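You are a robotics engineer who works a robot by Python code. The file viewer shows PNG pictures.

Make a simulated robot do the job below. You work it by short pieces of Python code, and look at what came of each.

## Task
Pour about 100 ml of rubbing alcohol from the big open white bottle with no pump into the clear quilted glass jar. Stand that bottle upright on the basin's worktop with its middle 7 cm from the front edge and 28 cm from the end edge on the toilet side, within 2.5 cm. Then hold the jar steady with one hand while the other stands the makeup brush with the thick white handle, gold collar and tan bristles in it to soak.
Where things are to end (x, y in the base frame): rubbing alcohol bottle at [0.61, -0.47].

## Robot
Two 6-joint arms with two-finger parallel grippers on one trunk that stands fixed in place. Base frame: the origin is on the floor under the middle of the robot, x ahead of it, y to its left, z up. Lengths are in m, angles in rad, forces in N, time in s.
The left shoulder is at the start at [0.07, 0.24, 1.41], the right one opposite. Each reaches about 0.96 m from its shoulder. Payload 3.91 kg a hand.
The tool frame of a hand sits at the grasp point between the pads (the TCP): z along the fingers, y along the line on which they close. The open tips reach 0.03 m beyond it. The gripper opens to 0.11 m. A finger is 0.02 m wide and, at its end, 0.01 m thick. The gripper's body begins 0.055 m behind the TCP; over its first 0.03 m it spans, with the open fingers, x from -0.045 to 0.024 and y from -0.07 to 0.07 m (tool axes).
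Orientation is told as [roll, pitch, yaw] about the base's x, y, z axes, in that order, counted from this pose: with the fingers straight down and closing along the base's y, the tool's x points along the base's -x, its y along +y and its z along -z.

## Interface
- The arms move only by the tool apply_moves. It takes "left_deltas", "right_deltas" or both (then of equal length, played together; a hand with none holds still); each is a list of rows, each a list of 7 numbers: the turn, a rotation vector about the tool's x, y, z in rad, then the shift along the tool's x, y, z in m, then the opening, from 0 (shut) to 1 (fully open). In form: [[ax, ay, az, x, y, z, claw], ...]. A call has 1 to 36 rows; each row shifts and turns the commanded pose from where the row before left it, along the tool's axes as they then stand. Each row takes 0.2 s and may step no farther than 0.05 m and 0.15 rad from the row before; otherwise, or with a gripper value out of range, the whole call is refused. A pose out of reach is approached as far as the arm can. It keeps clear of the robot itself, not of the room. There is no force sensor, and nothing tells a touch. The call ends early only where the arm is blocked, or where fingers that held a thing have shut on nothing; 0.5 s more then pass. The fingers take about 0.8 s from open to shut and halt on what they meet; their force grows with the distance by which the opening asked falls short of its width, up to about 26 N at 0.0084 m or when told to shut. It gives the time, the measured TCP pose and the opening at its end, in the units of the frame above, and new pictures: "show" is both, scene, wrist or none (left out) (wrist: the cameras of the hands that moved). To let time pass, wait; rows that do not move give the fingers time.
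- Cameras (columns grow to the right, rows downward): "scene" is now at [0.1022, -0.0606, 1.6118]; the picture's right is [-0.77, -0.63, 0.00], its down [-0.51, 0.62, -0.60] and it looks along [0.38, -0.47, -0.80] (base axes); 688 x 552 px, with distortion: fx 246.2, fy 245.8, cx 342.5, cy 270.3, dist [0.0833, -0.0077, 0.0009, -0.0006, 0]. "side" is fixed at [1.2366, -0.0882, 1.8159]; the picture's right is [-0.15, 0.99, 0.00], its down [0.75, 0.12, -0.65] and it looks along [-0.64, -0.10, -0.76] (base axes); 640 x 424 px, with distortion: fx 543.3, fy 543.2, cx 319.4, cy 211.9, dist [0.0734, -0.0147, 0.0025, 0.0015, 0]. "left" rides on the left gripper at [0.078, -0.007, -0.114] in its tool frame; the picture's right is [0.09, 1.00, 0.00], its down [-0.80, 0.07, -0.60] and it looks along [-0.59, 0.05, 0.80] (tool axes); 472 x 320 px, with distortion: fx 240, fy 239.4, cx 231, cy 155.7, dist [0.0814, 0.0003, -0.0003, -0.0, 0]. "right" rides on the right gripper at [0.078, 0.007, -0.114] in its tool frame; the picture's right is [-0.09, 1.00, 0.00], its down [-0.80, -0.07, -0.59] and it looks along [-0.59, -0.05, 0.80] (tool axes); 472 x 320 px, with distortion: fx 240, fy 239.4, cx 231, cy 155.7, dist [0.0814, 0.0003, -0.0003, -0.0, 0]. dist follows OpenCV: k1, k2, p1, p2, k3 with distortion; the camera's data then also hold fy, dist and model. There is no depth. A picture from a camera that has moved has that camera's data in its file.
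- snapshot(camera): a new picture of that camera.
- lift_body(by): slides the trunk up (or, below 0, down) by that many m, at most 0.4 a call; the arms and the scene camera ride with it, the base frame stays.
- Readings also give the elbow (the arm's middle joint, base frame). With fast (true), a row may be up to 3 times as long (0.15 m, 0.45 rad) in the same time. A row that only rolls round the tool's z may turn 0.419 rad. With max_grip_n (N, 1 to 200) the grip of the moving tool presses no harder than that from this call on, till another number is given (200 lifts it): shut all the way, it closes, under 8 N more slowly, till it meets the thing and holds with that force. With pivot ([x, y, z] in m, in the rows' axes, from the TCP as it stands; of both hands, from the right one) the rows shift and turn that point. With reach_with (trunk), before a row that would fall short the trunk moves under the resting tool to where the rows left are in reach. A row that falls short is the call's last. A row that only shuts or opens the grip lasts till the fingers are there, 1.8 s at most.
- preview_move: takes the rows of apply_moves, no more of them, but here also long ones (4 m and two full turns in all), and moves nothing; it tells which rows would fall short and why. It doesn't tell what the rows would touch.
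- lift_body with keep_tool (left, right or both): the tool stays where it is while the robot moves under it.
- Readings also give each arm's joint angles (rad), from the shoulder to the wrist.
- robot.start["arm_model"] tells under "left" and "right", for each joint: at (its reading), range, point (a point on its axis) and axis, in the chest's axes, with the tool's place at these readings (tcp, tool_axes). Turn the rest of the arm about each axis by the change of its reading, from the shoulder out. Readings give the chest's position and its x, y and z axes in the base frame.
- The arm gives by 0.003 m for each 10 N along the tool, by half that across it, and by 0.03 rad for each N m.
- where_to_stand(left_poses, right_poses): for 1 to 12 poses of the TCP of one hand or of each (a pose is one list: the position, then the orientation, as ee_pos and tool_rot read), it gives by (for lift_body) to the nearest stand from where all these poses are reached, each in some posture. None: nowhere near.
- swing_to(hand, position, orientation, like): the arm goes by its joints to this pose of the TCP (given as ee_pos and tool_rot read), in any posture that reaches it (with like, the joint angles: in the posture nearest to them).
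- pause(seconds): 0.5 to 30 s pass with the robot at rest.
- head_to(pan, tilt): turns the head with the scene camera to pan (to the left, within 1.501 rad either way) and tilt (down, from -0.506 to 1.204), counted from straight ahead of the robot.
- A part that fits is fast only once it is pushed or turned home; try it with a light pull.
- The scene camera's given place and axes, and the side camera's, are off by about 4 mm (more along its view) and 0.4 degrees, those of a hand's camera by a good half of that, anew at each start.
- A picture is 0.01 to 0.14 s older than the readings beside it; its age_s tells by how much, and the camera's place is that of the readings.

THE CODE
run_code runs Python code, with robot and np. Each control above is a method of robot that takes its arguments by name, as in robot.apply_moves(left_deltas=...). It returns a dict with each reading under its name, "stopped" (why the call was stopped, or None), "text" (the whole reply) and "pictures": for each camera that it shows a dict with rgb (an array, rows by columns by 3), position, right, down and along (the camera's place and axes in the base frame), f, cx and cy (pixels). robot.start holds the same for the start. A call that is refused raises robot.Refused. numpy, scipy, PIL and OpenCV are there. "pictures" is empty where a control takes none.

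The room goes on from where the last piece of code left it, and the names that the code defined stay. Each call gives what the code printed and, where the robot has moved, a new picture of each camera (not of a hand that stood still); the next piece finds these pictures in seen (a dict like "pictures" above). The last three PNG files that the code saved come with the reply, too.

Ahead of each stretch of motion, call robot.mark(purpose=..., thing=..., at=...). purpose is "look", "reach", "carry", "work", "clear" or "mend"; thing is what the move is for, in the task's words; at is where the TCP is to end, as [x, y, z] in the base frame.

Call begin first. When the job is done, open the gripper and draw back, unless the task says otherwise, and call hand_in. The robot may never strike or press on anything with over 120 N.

Request:
begin()

```text
The code runs in /workdir/runs/start0.
t: 0.0
left_ee_pos: [0.7248, 0.2396, 1.0255]
left_tool_rot: [0.003, 0.002, 0.0]
left_opening: 0.11
left_joint angles: [0.775, 0.002, 0.0, 1.093, 0.002, -1.866, 0.0]
left_elbow: [0.3717, 0.2396, 1.1311]
right_ee_pos: [0.4295, -0.5473, 1.1293]
right_tool_rot: [0.0, 0.0, -0.001]
right_opening: 0.11
right_joint angles: [-0.234, 1.559, 0.0, 1.922, 1.477, -1.354, 0.36]
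right_elbow: [0.0873, -0.6491, 1.4]
trunk travel left (down, up): [-0.905, 0.035]
chest position: [0.0043, -0.0028, 1.41]
chest axes: [[1.0, 0.0002, -0.0029], [-0.0002, 1.0, 0.0016], [0.0029, -0.0016, 1.0]]
head pan, tilt: [-0.885, 0.922]
at 0 s; pictures: scene, right, left, side
```

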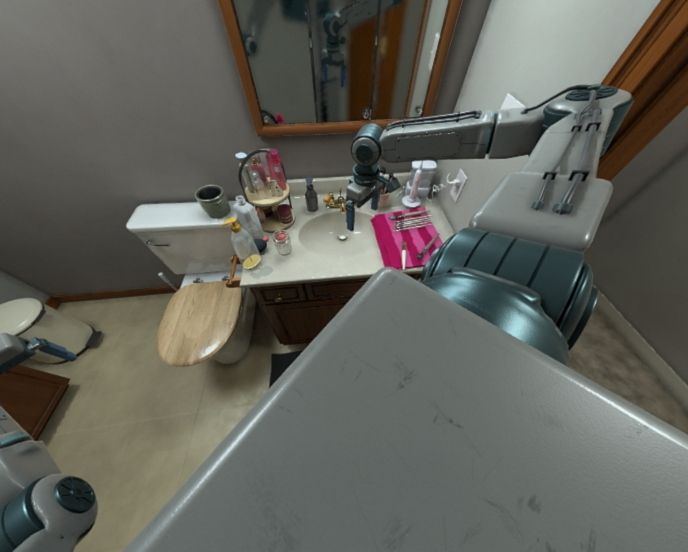

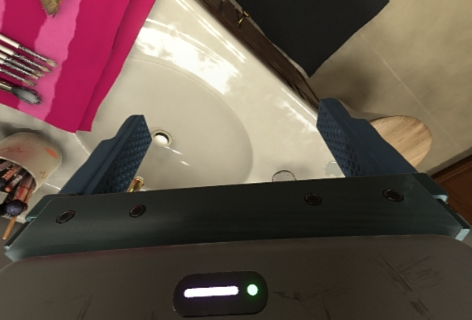

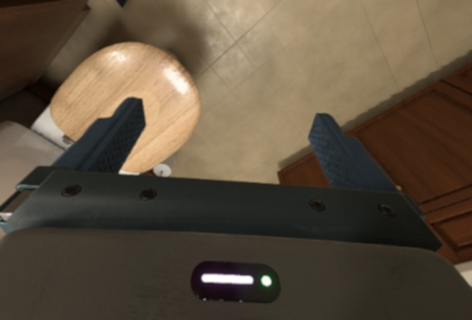

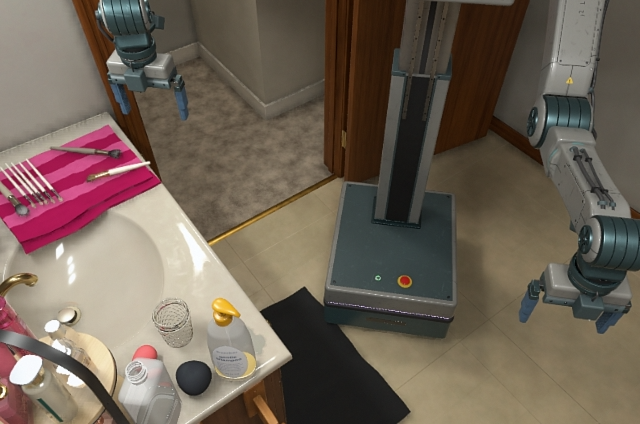

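```python
import cv2, json
from PIL import Image
S=robot.start
print(S.keys())
for k,p in S['pictures'].items():
    print(k,{a:(b if a!='rgb' else b.shape) for a,b in p.items()})
print(S['arm_model'])
def crop(p,box,s,name):
    im=Image.fromarray(p['rgb'].astype(np.uint8)).crop(box)
    im=im.resize((int(im.width*s),int(im.height*s)),Image.BICUBIC); im.save(name)
P=S['pictures']
crop(P['scene'],(190,130,470,310),5,'a.png')
crop(P['side'],(0,250,320,424),4,'b.png')
crop(P['side'],(0,100,220,270),5,'c.png')
```

```text
dict_keys(['stopped', 'text', 't', 'left_ee_pos', 'left_tool_rot', 'left_opening', 'left_joint angles', 'left_elbow', 'right_ee_pos', 'right_tool_rot', 'right_opening', 'right_joint angles', 'right_elbow', 'trunk travel left (down, up)', 'chest position', 'chest axes', 'head pan, tilt', 'pictures', 'arm_model'])
scene {'position': array([ 0.1022, -0.0606,  1.6118]), 'right': array([-0.7742, -0.6329,  0.0013]), 'down': array([-0.5059,  0.6177, -0.6021]), 'along': array([ 0.3803, -0.4668, -0.7984]), 'f': 246.2, 'cx': 342.5, 'cy': 270.3, 'fy': 245.8, 'dist': array([ 0.0833, -0.0077,  0.0009, -0.0006,  0.    ]), 'model': 'radial', 'age_s': 0.038, 'rgb': (552, 688, 3)}
right {'position': array([ 0.3507, -0.5402,  1.2453]), 'right': array([8.680e-02, 9.962e-01, 6.000e-04]), 'down': array([ 0.8014, -0.0702,  0.5941]), 'along': array([ 0.5919, -0.051 , -0.8044]), 'f': 240.0, 'cx': 231.0, 'cy': 155.7, 'fy': 239.4, 'dist': array([ 0.0814,  0.0003, -0.0003, -0.    ,  0.    ]), 'model': 'radial', 'age_s': 0.038, 'rgb': (320, 472, 3)}
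left {'position': array([0.6485, 0.2314, 1.1392]), 'right': array([-0.087 ,  0.9962,  0.0014]), 'down': array([0.8017, 0.0693, 0.5937]), 'along': array([ 0.5914,  0.0528, -0.8046]), 'f': 240.0, 'cx': 231.0, 'cy': 155.7, 'fy': 239.4, 'dist': array([ 0.0814,  0.0003, -0.0003, -0.    ,  0.    ]), 'model': 'radial', 'age_s': 0.037, 'rgb': (320, 472, 3)}
side {'position': array([ 1.2366, -0.0882,  1.8159]), 'right': array([-0.1546,  0.988 ,  0.    ]), 'down': array([ 0.7503,  0.1174, -0.6505]), 'along': array([-0.6427, -0.1006, -0.7595]), 'f': 543.3, 'cx': 319.4, 'cy': 211.9, 'fy': 543.2, 'dist': array([ 0.0734, -0.0147,  0.0025,  0.0015,  0.    ]), 'model': 'radial', 'age_s': 0.083, 'rgb': (424, 640, 3)}
{'left': {'at': [0.7744, 0.00122, 0.0, 1.0924, 0.00122, -1.86488, -0.00052], 'range': [[-1.15192, 2.96706], [-0.40143, 2.56563], [0.0, 0.0], [0.03491, 2.51327], [-2.86234, 2.86234], [-2.00713, 2.00713], [-3.00197, 3.00197]], 'point': [[0.0659, 0.168, 0.0006], [0.0659, 0.2422, 0.0005], [0.1522, 0.2422, -0.0872], [0.3677, 0.2422, -0.2777], [0.4837, 0.2423, -0.2629], [0.7177, 0.2426, -0.1908], [0.7179, 0.2425, -0.2458]], 'axis': [[0.0, -1.0, 0.0016], [0.7128, 0.0011, 0.7014], [0.0, 0.0, 0.0], [0.0008, -1.0, 0.0007], [-0.9557, -0.001, -0.2945], [0.0004, -1.0, 0.0019], [-0.0048, 0.0019, 1.0]], 'slides': [False, False, False, False, False, False, False], 'tcp': [0.7186, 0.2422, -0.3808], 'tool_axes': [[-1.0, 0.0001, -0.0048], [0.0001, 1.0, -0.0019], [0.0048, -0.0019, -1.0]]}, 'right': {'at': [-0.23353, 1.55858, 0.0, 1.92178, 1.47655, -1.35472, 0.35936], 'range': [[-1.15192, 2.96706], [-0.40143, 2.56563], [0.0, 0.0], [0.03491, 2.51327], [-2.86234, 2.86234], [-2.00713, 2.00713], [-3.00197, 3.00197]], 'point': [[0.0659, -0.1636, 0.0011], [0.0659, -0.2378, 0.0013], [0.0655, -0.3608, 0.0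], [0.0842, -0.6478, -0.0076], [0.1963, -0.627, -0.0337], [0.4203, -0.5429, -0.0853], [0.4205, -0.5431, -0.1403]], 'axis': [[0.0, -1.0, 0.0016], [-0.9735, 0.0004, 0.2285], [0.0, 0.0, 0.0], [0.2285, -0.0108, 0.9735], [0.9152, 0.3434, -0.211], [0.3521, -0.936, 0.0036], [0.0044, -0.0022, -1.0]], 'slides': [False, False, False, False, False, False, False], 'tcp': [0.4211, -0.5433, -0.2753], 'tool_axes': [[-1.0, -0.0005, -0.0044], [-0.0005, 1.0, -0.0022], [0.0044, -0.0022, -1.0]]}}
at 0 s; pictures: a.png, b.png, c.png
```

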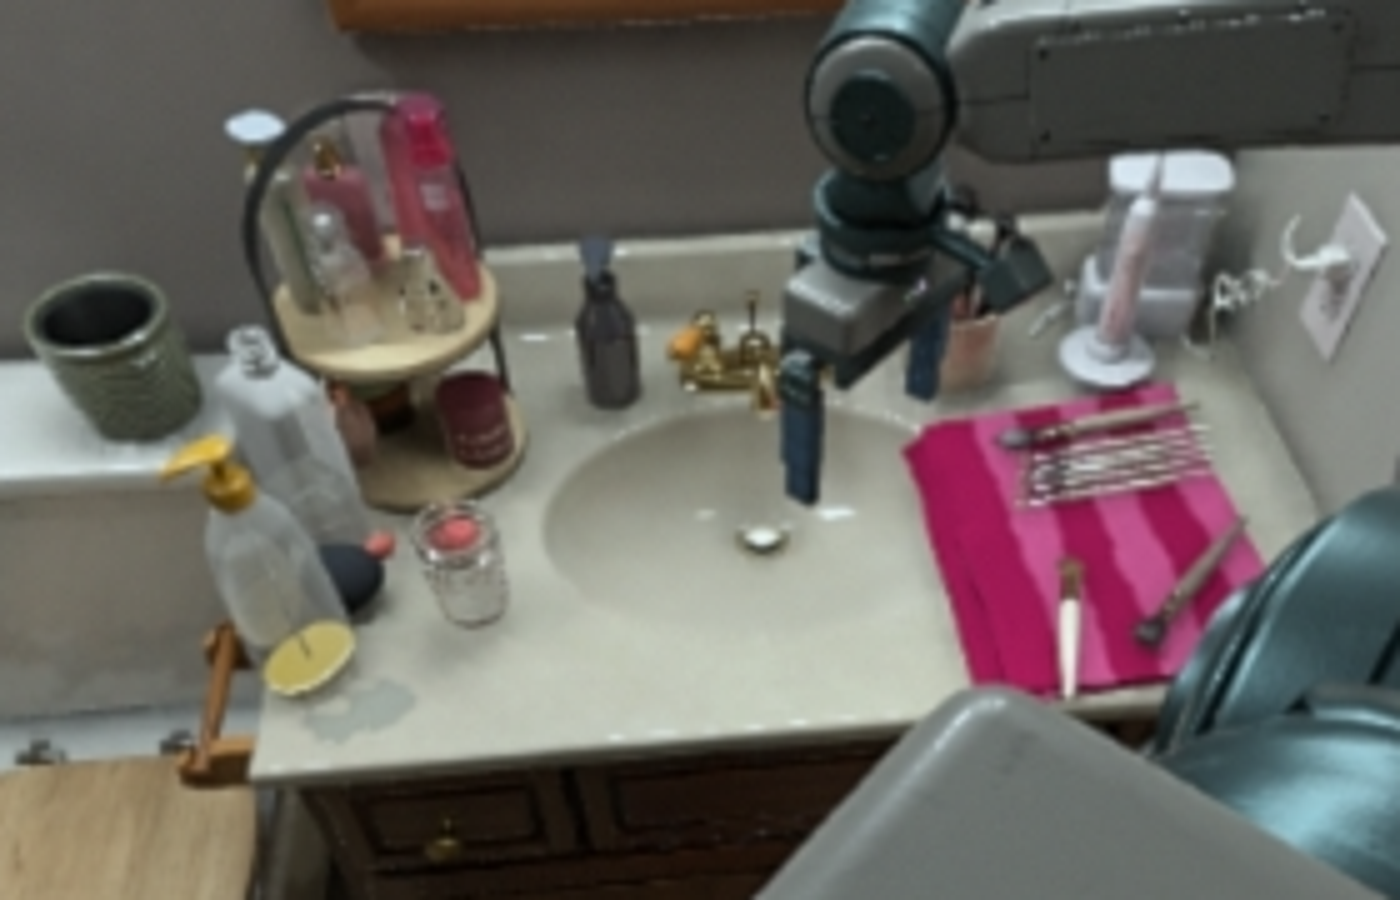

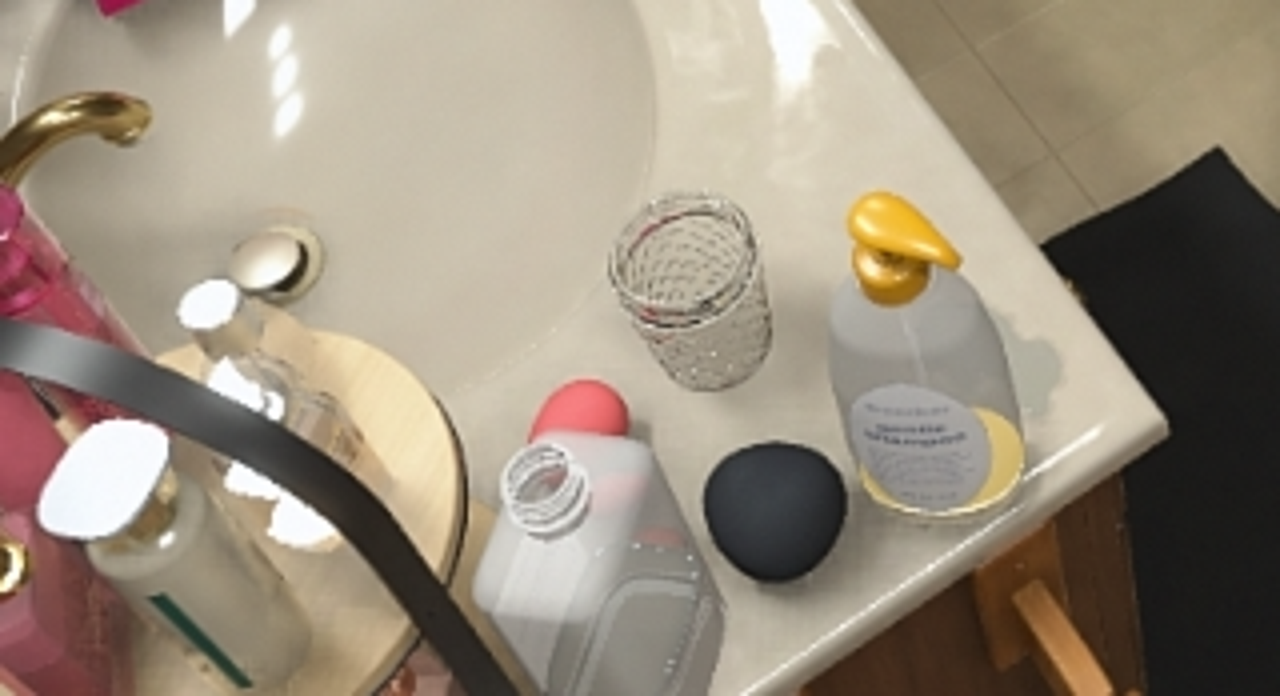

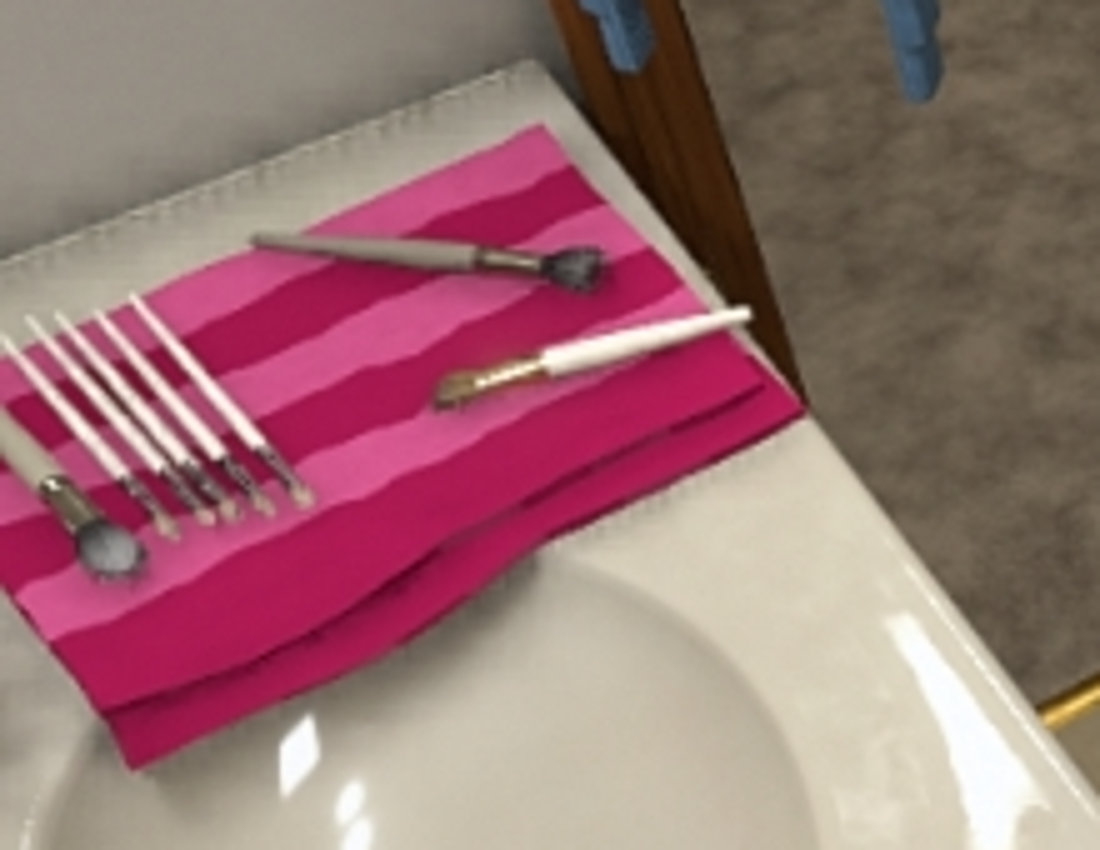

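```python
from scipy.spatial.transform import Rotation as Rot
def KD(p): return np.array([[p['f'],0,p['cx']],[0,p['fy'],p['cy']],[0,0,1.]]), np.array(p['dist'],float)
def RM(p): return np.array([p['right'],p['down'],p['along']],float)
def ray(p,uv):
    K,D=KD(p)
    n=cv2.undistortPointsIter(np.array([[uv]],float),K,D,None,None,(cv2.TERM_CRITERIA_COUNT|cv2.TERM_CRITERIA_EPS,100,1e-9))[0,0]
    d=RM(p).T@np.array([n[0],n[1],1]); return np.array(p['position'],float),d/np.linalg.norm(d)
def proj(p,X):
    K,D=KD(p); X=np.atleast_2d(np.array(X,float))
    Xc=(X-np.array(p['position']))@RM(p).T
    return cv2.projectPoints(Xc,np.zeros(3),np.zeros(3),K,D)[0][:,0]
def onz(p,uv,z):
    o,d=ray(p,uv); return o+d*(z-o[2])/d[2]
def tri(*obs):
    A=np.zeros((3,3));b=np.zeros(3);rs=[]
    for p,uv in obs:
        o,d=ray(p,uv);M=np.eye(3)-np.outer(d,d);A+=M;b+=M@o;rs.append((o,M))
    X=np.linalg.solve(A,b); return X,[float(np.linalg.norm(M@(X-o))) for o,M in rs]
np.set_printoptions(precision=4,suppress=True)
sc,sd=P['scene'],P['side']
A=lambda x,y:(190+x/5-.5,130+y/5-.5)
B=lambda x,y:(x/4-.5,250+y/4-.5)
C=lambda x,y:(x/5-.5,100+y/5-.5)
for n,a,b in [('corner',A(248,775),B(1167,425)),('bottle mouth',A(250,340),B(540,478)),('jar mouth',A(455,530),B(684,257)),('drain',A(762,537),B(268,260)),('brush tip',A(1072,557),C(435,395)),('brush end',A(1068,697),C(750,313)),('collar',A(1071,600),C(545,363)),('pump nose',A(165,474),B(958,263)),('black',A(345,578),B(775,510)),('towel corner',A(905,450),C(132,770)),('white cap',A(255,126),B(105,478)),('grey brush end',A(1245,520),C(250,240)),('grey brush head',A(1150,632),C(577,268))]:
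    print(n,*tri((sc,a),(sd,b)))
crop(sc,(215,185,305,285),10,'a.png')
crop(sd,(100,285,300,424),6,'b.png')
crop(P['right'],(0,0,472,320),2.5,'c.png')
```

```text
corner [ 0.7579 -0.2233  0.7984] [0.003107179955974266, 0.0031071799559742185]
bottle mouth [ 0.9146 -0.4306  1.0107] [0.002187698574806459, 0.0021876985748062235]
jar mouth [ 0.7517 -0.456   0.8921] [0.0028255814927926333, 0.002825581492792543]
drain [ 0.6826 -0.7681  0.6893] [0.0005866421403845081, 0.0005866421403845386]
brush tip [ 0.3731 -0.8191  0.8196] [0.0013354514409175742, 0.001335451440917473]
brush end [ 0.2946 -0.6827  0.8215] [5.849294541448369e-05, 5.849294541477685e-05]
collar [ 0.3463 -0.7718  0.8232] [0.0011146634368734542, 0.0011146634368736413]
pump nose [ 0.811  -0.2911  1.0316] [0.0037064065647449246, 0.0037064065647449567]
black [ 0.8401 -0.3943  0.8258] [0.002689506210478298, 0.0026895062104783205]
towel corner [ 0.5901 -0.8781  0.7821] [0.0011438112240167793, 0.0011438112240167368]
white cap [ 0.9762 -0.5278  1.1153] [0.001291934559833194, 0.0012919345598332388]
grey brush end [ 0.2786 -0.9622  0.816 ] [0.0009754943201996351, 0.0009754943201992299]
grey brush head [ 0.2774 -0.783   0.8229] [0.00048019748795768383, 0.00048019748795771435]
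at 0 s; pictures: a.png, b.png, c.png
```

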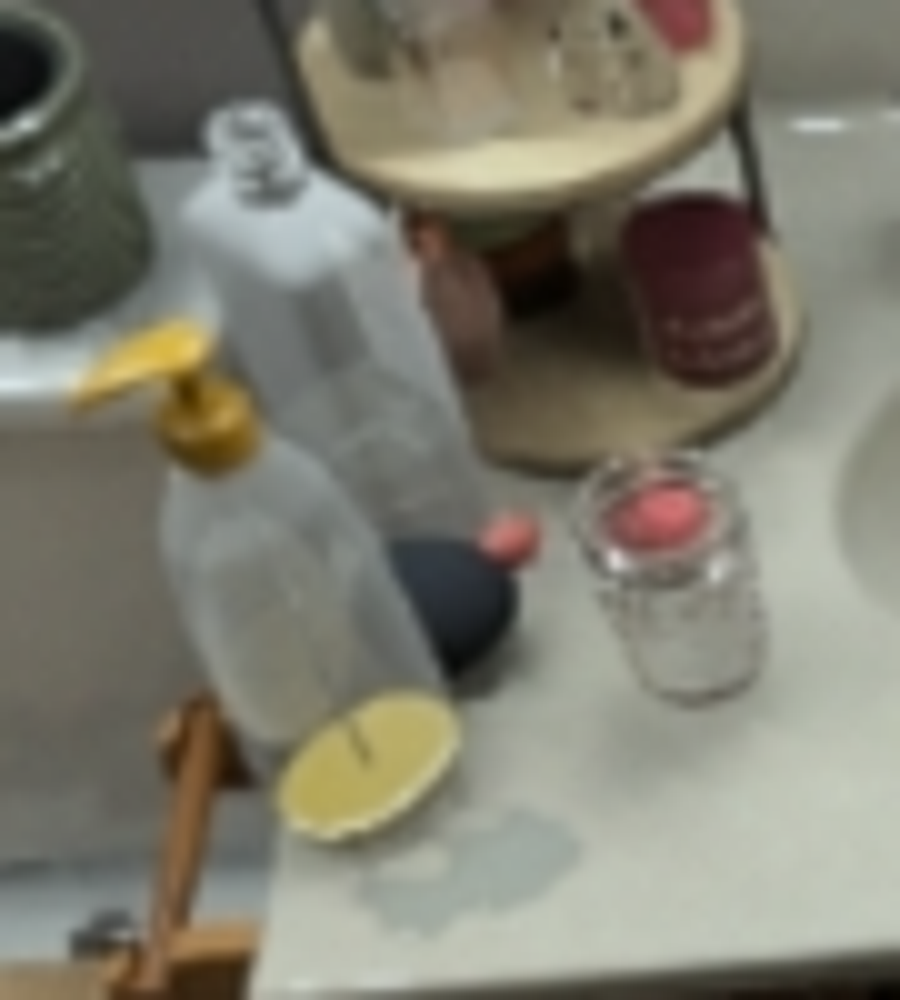

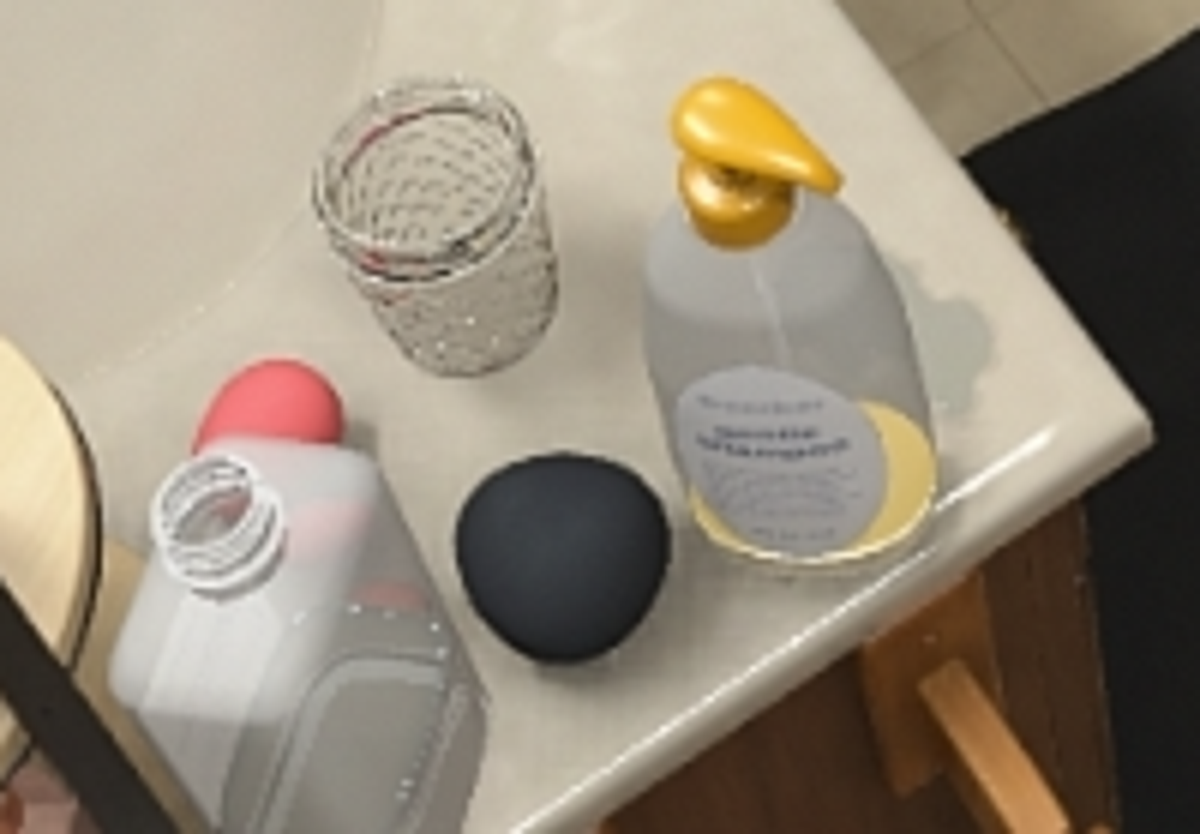

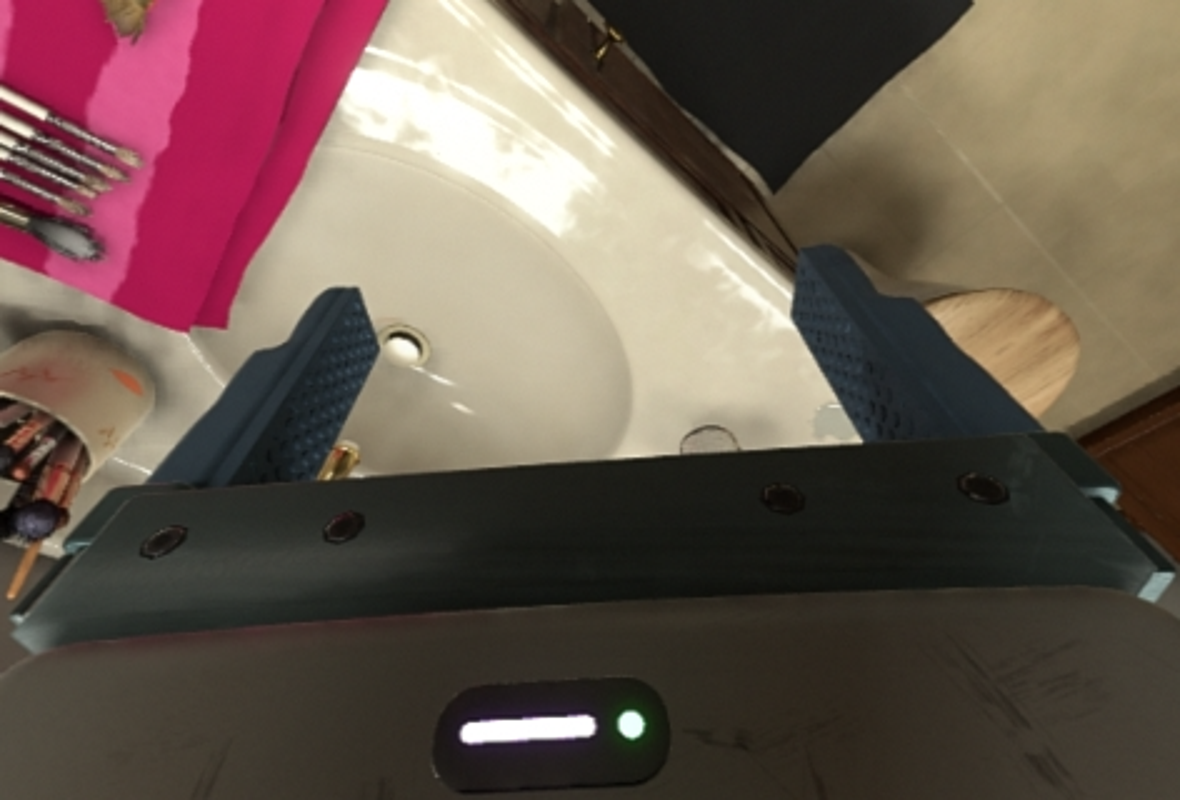

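```python
from PIL import ImageDraw
def ortho(p,z,x0,x1,y0,y1,res,name=None):
    # image: right = -y, up = +x
    xs=np.arange(x1,x0,-res); ys=np.arange(y1,y0,-res)
    G=np.stack(np.meshgrid(xs,ys,indexing='ij'),-1); G=np.concatenate([G,np.full(G.shape[:2]+(1,),z)],-1)
    uv=proj(p,G.reshape(-1,3)).reshape(G.shape[0],G.shape[1],2).astype(np.float32)
    im=Image.fromarray(cv2.remap(p['rgb'].astype(np.uint8),uv[...,0],uv[...,1],cv2.INTER_CUBIC))
    d=ImageDraw.Draw(im)
    for x in np.arange(np.ceil(x0*10)/10,x1,0.1):
        r=(x1-x)/res; d.line([(0,r),(im.width,r)],fill=(0,255,255)); d.text((2,r),'%.1f'%x,fill=(255,255,0))
    for y in np.arange(np.ceil(y0*10)/10,y1,0.1):
        c=(y1-y)/res; d.line([(c,0),(c,im.height)],fill=(0,255,255)); d.text((c,2),'%.1f'%y,fill=(255,255,0))
    if name: im.save(name)
    return im
ortho(sd,0.802,0.15,1.15,-1.05,-0.15,0.001,'a.png')
ortho(sc,0.802,0.15,1.15,-1.05,-0.15,0.001,'b.png')
for uv in [C(535,60),C(805,410),C(1040,730),B(850,0),B(1167,418),B(735,690)]: print(onz(sd,uv,0.80))
rc=P['right']; Rr=lambda x,y:(x/2.5-.5,y/2.5-.5)
print(tri((sc,A(762,537)),(sd,B(268,260)),(rc,Rr(403,348))))
print(tri((sc,A(905,450)),(sd,C(132,770)),(rc,Rr(226,328))))
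print(tri((sc,A(1072,557)),(sd,C(435,395)),(rc,Rr(130,38))))
```

```text
[ 0.0938 -0.89    0.8   ]
[ 0.338  -0.6428  0.8   ]
[ 0.519  -0.4647  0.8   ]
[ 0.5286 -0.4511  0.8   ]
[ 0.7554 -0.2207  0.8   ]
[ 0.9146 -0.3909  0.8   ]
(array([ 0.6833, -0.764 ,  0.692 ]), [0.0027804927405323692, 0.0028848419261372936, 0.004337019181078516])
(array([ 0.5925, -0.8723,  0.7854]), [0.005737270020020221, 0.0016637872639757836, 0.006325704850152502])
(array([ 0.3777, -0.813 ,  0.8224]), [0.007281083947322293, 0.00204477774474928, 0.008678815528931636])
at 0 s; pictures: a.png, b.png
```

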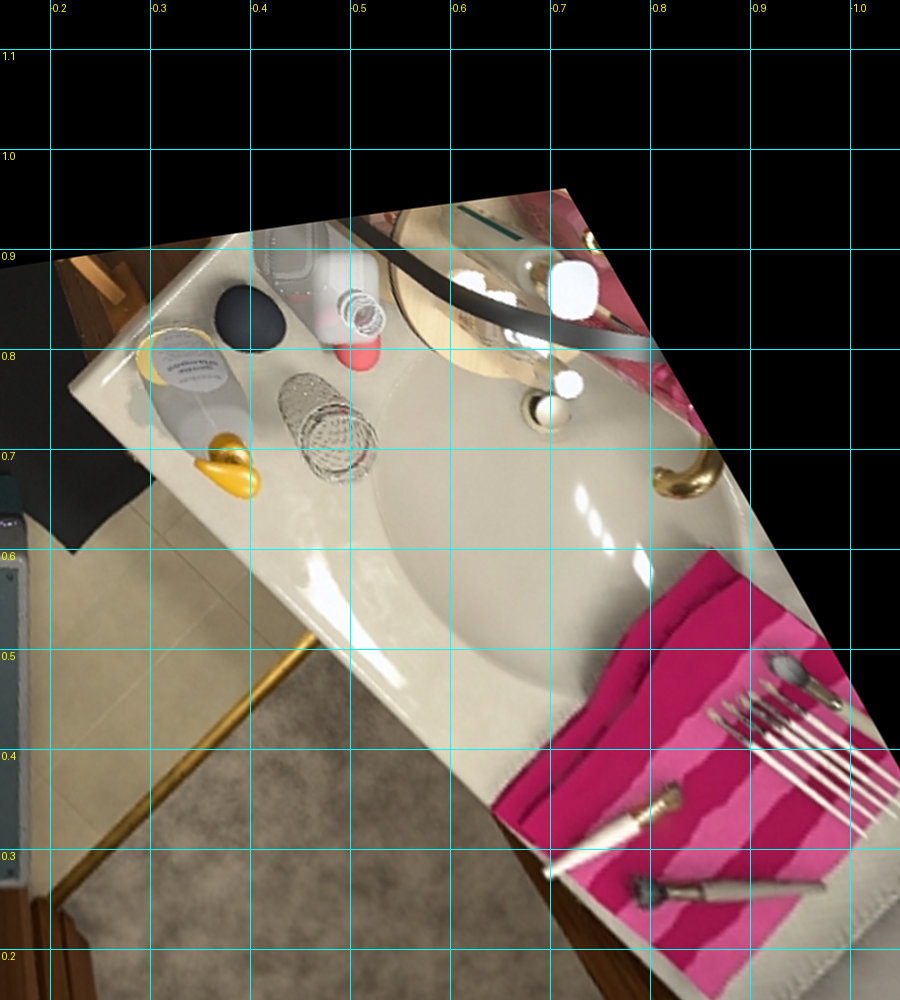

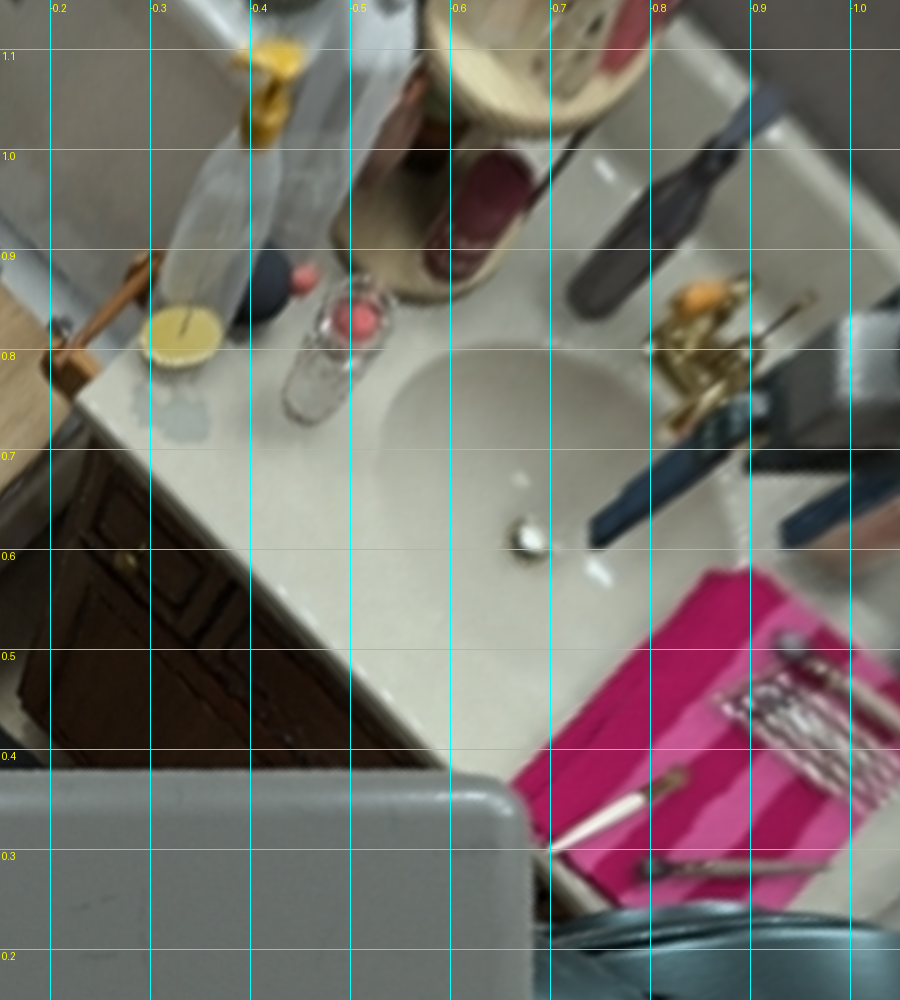

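```python
AM=S['arm_model']
R0=np.diag([-1.,1,-1])
def rpy2R(r): return Rot.from_euler('xyz',r).as_matrix()@R0
def R2rpy(R): return Rot.from_matrix(R@R0.T).as_euler('xyz')
CH=np.array(S['chest position']); CA=np.array(S['chest axes']).T
def rotm(a,t):
    a=np.array(a,float); n=np.linalg.norm(a)
    if n<1e-9: return np.eye(3)
    a=a/n; K=np.array([[0,-a[2],a[1]],[a[2],0,-a[0]],[-a[1],a[0],0]])
    return np.eye(3)+np.sin(t)*K+(1-np.cos(t))*K@K
def fk(h,q,cz):
    m=AM[h]; R=CA.copy(); t=np.array([CH[0],CH[1],cz]); pts=[];axs=[]
    for i in range(7):
        p=np.array(m['point'][i]); pts.append(R@p+t); axs.append(R@np.array(m['axis'][i]))
        Ri=rotm(m['axis'][i],q[i]-m['at'][i]); t=t+R@(p-Ri@p); R=R@Ri
    return R@np.array(m['tcp'])+t, R@np.array(m['tool_axes']).T, np.array(pts), np.array(axs)
def ik(h,p,R,cz,q0,it=60):
    q=np.array(q0,float); rg=np.array(AM[h]['range'])
    for k in range(it):
        x,Rr_,pts,axs=fk(h,q,cz)
        e=np.r_[p-x,0.3*Rot.from_matrix(R@Rr_.T).as_rotvec()]
        if np.linalg.norm(e)<1e-4: break
        J=np.vstack([np.cross(axs,x-pts).T,0.3*axs.T])
        dq=J.T@np.linalg.solve(J@J.T+1e-4*np.eye(6),e); dq*=min(1,0.4/(np.abs(dq).max()+1e-9))
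        q=np.clip(q+dq,rg[:,0],rg[:,1])
    return q,np.linalg.norm(e)
def ikall(h,p,R,cz,n=30):
    rg=np.array(AM[h]['range']); rs=np.random.RandomState(0); out=[]
    for i in range(n):
        q,e=ik(h,np.array(p),R,cz,rs.uniform(rg[:,0],rg[:,1]))
        if e<5e-4 and not any(np.abs(q-o).max()<0.05 for o in out): out.append(q)
    return out
for h in ['left','right']:
    x,R,pts,_=fk(h,S[h+'_joint angles'],1.41); print(x,R2rpy(R),S[h+'_ee_pos'],pts[3])
def tool(yaw,down,roll=0):
    # fingers point along heading yaw, dipped by down; roll 0: camera (tool x) up   (degrees)
    y,d=np.radians([yaw,down]); z=np.array([np.cos(y)*np.cos(d),np.sin(y)*np.cos(d),-np.sin(d)])
    x=np.array([np.cos(y)*np.sin(d),np.sin(y)*np.sin(d),np.cos(d)])
    return np.c_[x,np.cross(z,x),z]@rotm([0,0,1],np.radians(roll))
def wts(h,p,R):
    try: return robot.where_to_stand(**{h+'_poses':[list(map(float,np.r_[p,R2rpy(R)]))]})['text']
    except robot.Refused as e: return 'REF '+str(e)
print('jar',wts('left',[0.74,-0.445,0.86],tool(-45,5)))
print('jar',wts('left',[0.75,-0.44,0.86],tool(-85,5)))
print('brush',wts('left',[0.3,-0.69,0.83],tool(-80,20)))
for y in [-0.15,-0.2,-0.22,-0.24,-0.25,-0.26,-0.3]:
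    print(y,wts('left',[0.72,y,0.95],tool(-89,1)),'|',wts('left',[0.72,y,0.95],tool(-89,1,180)))
```

```text
[0.7218 0.2406 1.0281] [-0.0005 -0.002   0.0009] [0.7248, 0.2396, 1.0255] [0.3713 0.2402 1.1318]
[ 0.4247 -0.5454  1.1326] [-0.0003 -0.0016  0.0003] [0.4295, -0.5473, 1.1293] [ 0.0886 -0.6506  1.4013]
jar by: None
jar by: None
brush by: None
-0.15 by: -0.4 | by: -0.4
-0.2 by: -0.6 | by: -0.6
-0.22 by: None | by: None
-0.24 by: None | by: None
-0.25 by: None | by: None
-0.26 by: None | by: None
-0.3 by: None | by: None
at 0 s; pictures: scene, side
```

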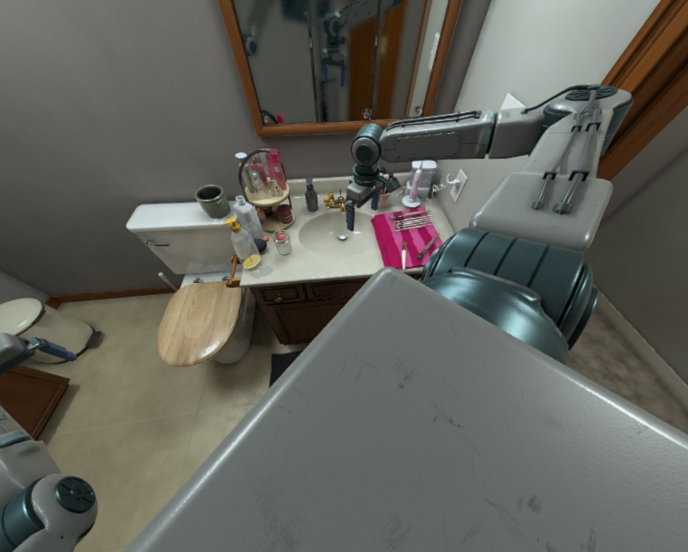

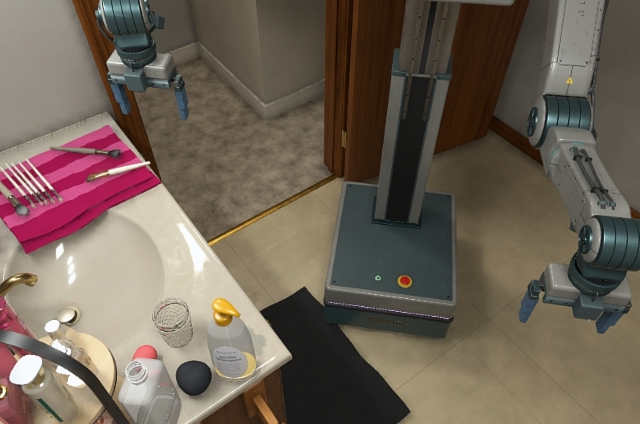

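```python
def snap(cam,n=4):
    ps=[robot.snapshot(camera=cam)['pictures'][cam] for i in range(n)]
    p=dict(ps[-1]); p['rgb']=np.clip(np.mean([q['rgb'].astype(float) for q in ps],0)+.5,0,255).astype(np.uint8); return p
sd0=snap('side',3); sc0=snap('scene',3)
def view(p,box,s,name,lines=(),gain=None,grid=0):
    a=p['rgb'][box[1]:box[3],box[0]:box[2]].astype(float)
    if gain: a=np.clip((a-gain[0])*255/(gain[1]-gain[0]),0,255)
    im=Image.fromarray(a.astype(np.uint8)); im=im.resize((int(im.width*s),int(im.height*s)),Image.LANCZOS)
    d=ImageDraw.Draw(im)
    for L,c in lines:
        uv=(proj(p,L)+.5-np.array(box[:2]))*s
        if len(uv)==1: d.ellipse([uv[0,0]-3,uv[0,1]-3,uv[0,0]+3,uv[0,1]+3],outline=c)
        else: d.line([tuple(u) for u in uv],fill=c,width=1)
    im.save(name); return lambda x,y:(box[0]+x/s-.5,box[1]+y/s-.5)
Vb=view(sd0,(95,335,225,424),10,'a.png',gain=(70,240))
Vs=view(sc0,(222,188,302,268),12,'b.png',gain=(40,210))
Vr=view(sc0,(225,140,305,240),10,'c.png')
```

```text
at 0 s; pictures: a.png, b.png, c.png
```

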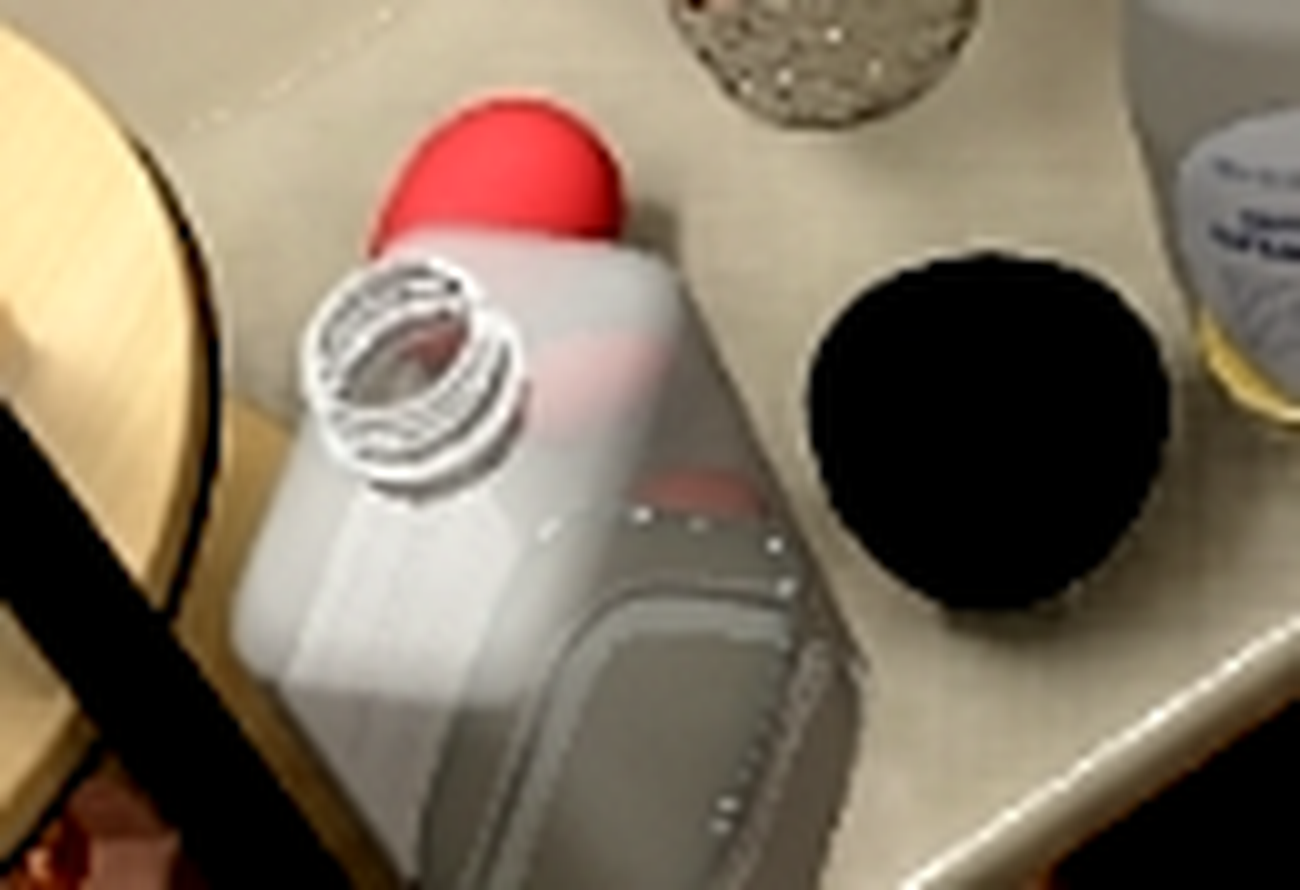

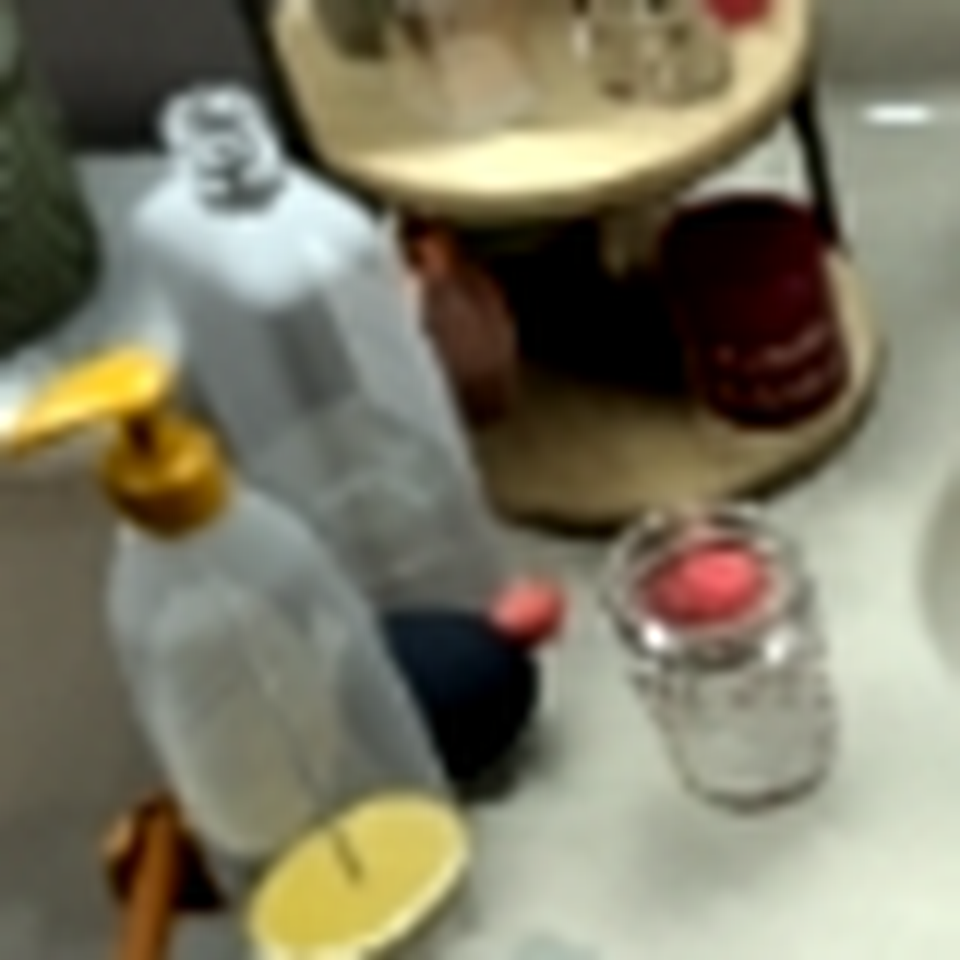

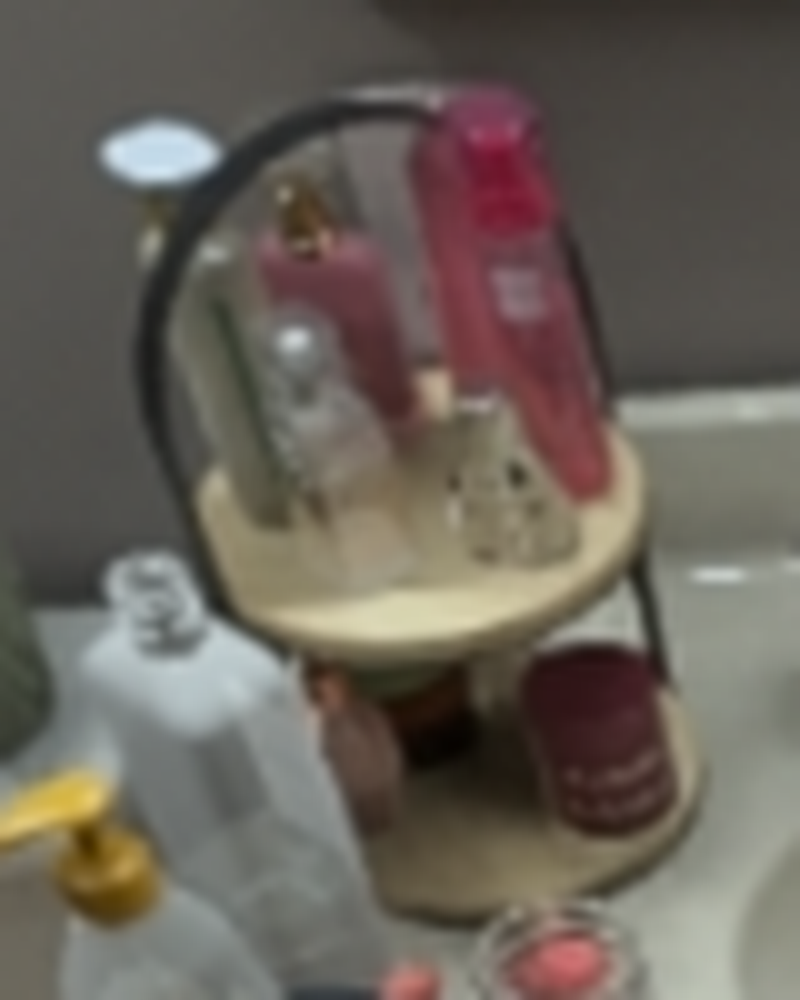

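```python
for z in [0.96,0.97,0.98]:
    print(z,[onz(sd0,Vb(*u),z)[:2] for u in [(395,222),(690,255),(540,712),(220,668)]])
print('mouth',tri((sd0,Vb(395,355)),(sc0,Vs(213,120))))
print('mouth rim',[onz(sd0,Vb(*u),1.012)[:2] for u in [(305,370),(485,335),(410,258),(380,445)]])
print('tier',[onz(sd0,B(*u),0.97)[:2] for u in [(462,510),(440,400),(370,345),(280,330),(170,355),(445,590),(390,680)]])
print('tier',[onz(sc0,Vr(*u),0.97)[:2] for u in [(200,500),(240,600),(380,640),(520,610),(620,540),(640,470)]])
print('tier0',[onz(sc0,Vr(*u),0.815)[:2] for u in [(380,895),(470,910),(600,870),(690,800),(700,750)]])
def circ(c,r,z,r2=None,yaw=0):
    t=np.linspace(0,2*np.pi,49); q=np.c_[r*np.cos(t),(r2 or r)*np.sin(t),0*t]@rotm([0,0,1],np.radians(yaw)).T
    return q+np.array([c[0],c[1],z])
def rrect(c,a,b,yaw,z,r=0.01):
    pts=[]
    for k,(sx,sy) in enumerate([(1,1),(-1,1),(-1,-1),(1,-1)]):
        for t in np.linspace(0,np.pi/2,6)+k*np.pi/2: pts.append([sx*(a-r)+r*np.cos(t),sy*(b-r)+r*np.sin(t),0])
    pts.append(pts[0]); return np.array(pts)@rotm([0,0,1],np.radians(yaw)).T+np.array([c[0],c[1],z])
bc=(0.914,-0.429); jc=(0.751,-0.454)
L=[(rrect(bc,0.036,0.027,-2,z),'lime') for z in (0.80,0.86,0.97)]+[(circ(bc,0.013,1.012),'lime'),(circ(jc,0.031,0.892),'cyan'),(circ(jc,0.026,0.80),'cyan'),(circ((0.96,-0.585),0.1,0.97),'red'),(circ((0.96,-0.585),0.1,0.815),'red'),(circ((0.80,-0.325),0.028,0.805,0.042),'blue'),(circ((0.80,-0.325),0.028,0.94,0.042),'blue')]
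view(sd0,(20,285,280,424),5,'a.png',L); view(sc0,(222,178,302,278),10,'b.png',L)
```

```text
0.96 [array([ 0.8746, -0.4588]), array([ 0.8732, -0.4083]), array([ 0.9491, -0.4051]), array([ 0.9494, -0.4571])]
0.97 [array([ 0.8788, -0.4544]), array([ 0.8774, -0.4046]), array([ 0.9524, -0.4014]), array([ 0.9528, -0.4528])]
0.98 [array([ 0.883 , -0.4501]), array([ 0.8817, -0.4008]), array([ 0.9558, -0.3977]), array([ 0.9561, -0.4485])]
mouth (array([ 0.9161, -0.4307,  1.0102]), [0.0018991227351820735, 0.0018991227351818991])
mouth rim [array([ 0.9215, -0.4405]), array([ 0.9123, -0.4155]), array([ 0.9019, -0.4317]), array([ 0.9312, -0.4246])]
tier [array([ 0.916 , -0.4711]), array([ 0.8723, -0.4993]), array([ 0.8527, -0.5385]), array([ 0.8513, -0.5788]), array([ 0.8685, -0.6184]), array([ 0.9476, -0.4644]), array([ 0.983 , -0.4706])]
tier [array([ 0.999 , -0.5053]), array([ 0.9334, -0.4736]), array([ 0.8714, -0.4933]), array([ 0.8435, -0.5423]), array([ 0.8466, -0.6005]), array([ 0.8758, -0.6398])]
tier0 [array([ 0.9156, -0.4782]), array([ 0.8771, -0.4977]), array([ 0.8516, -0.5535]), array([ 0.8544, -0.6137]), array([ 0.8765, -0.6419])]
at 0 s; pictures: a.png, b.png
```

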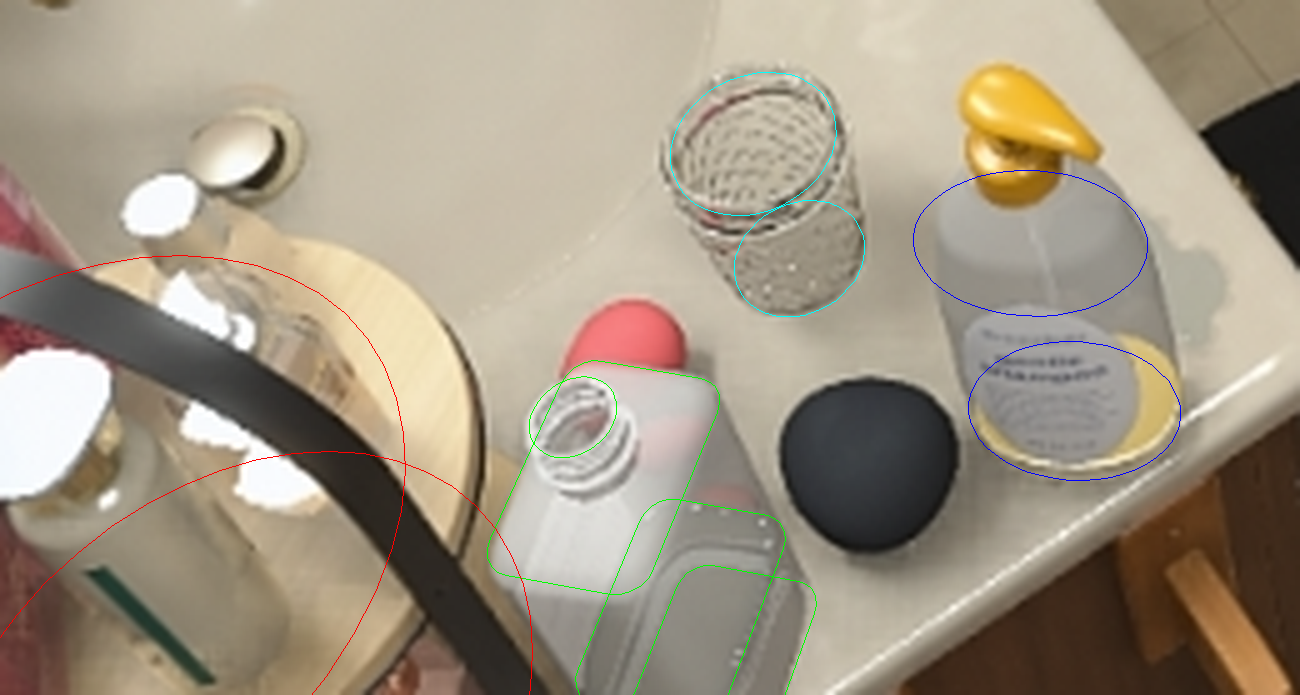

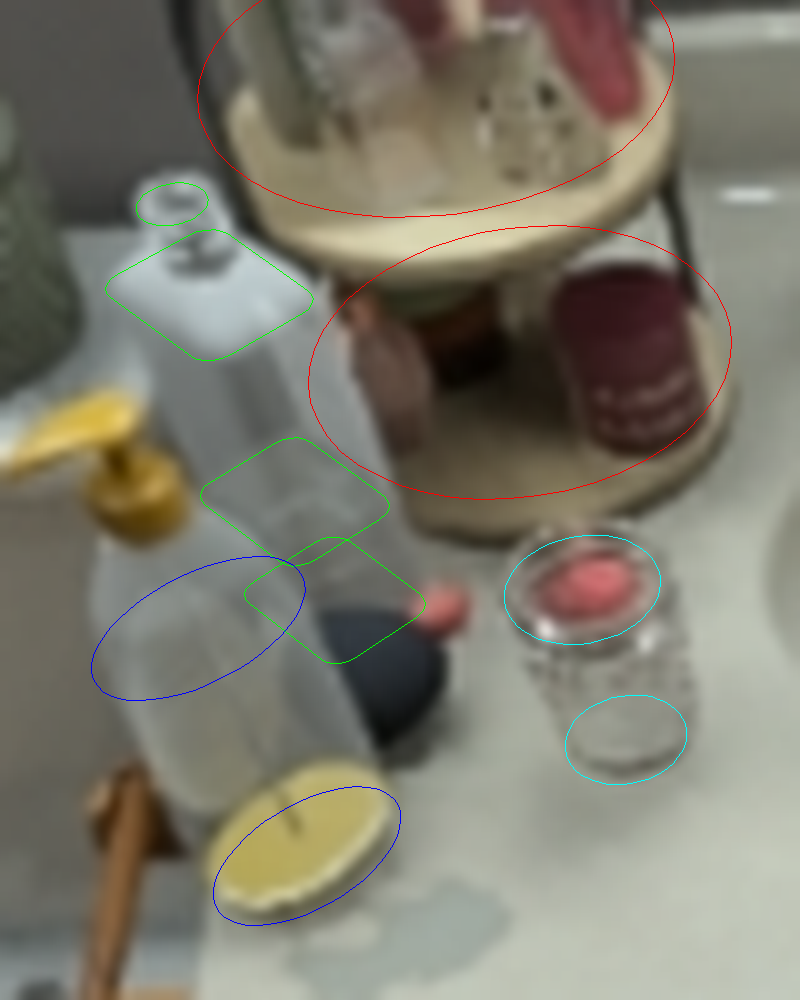

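```python
def box(x,y,z):
    c=np.array([[x[i],y[j],z[k]] for i in (0,1) for j in (0,1) for k in (0,1)])
    return c[[0,1,3,2,0,4,5,1,5,7,3,7,6,2,6,4]]
def handlines(p,R):
    T=lambda Q:np.array(Q)@R.T+np.array(p)
    return [(T(box((-.045,.024),(-.07,.07),(-.055,-.085))),'lime'),(T([[0.078,0.007,-0.114]]),'red'),(T(box((-.01,.01),(.055,.065),(.03,-.055))),'yellow'),(T(box((-.01,.01),(-.055,-.065),(.03,-.055))),'yellow'),(T([[0,0,0],[0,0,-0.19]]),'cyan')]
Lr=handlines(S['right_ee_pos'],rpy2R(S['right_tool_rot'])); Ll=handlines(S['left_ee_pos'],rpy2R(S['left_tool_rot']))
view(sd0,(80,0,210,130),8,'a.png',Lr); view(sd0,(500,210,640,345),8,'b.png',Ll); view(sc0,(330,120,415,240),9,'c.png',Lr,gain=(0,170))
```

```text
at 0 s; pictures: a.png, b.png, c.png
```

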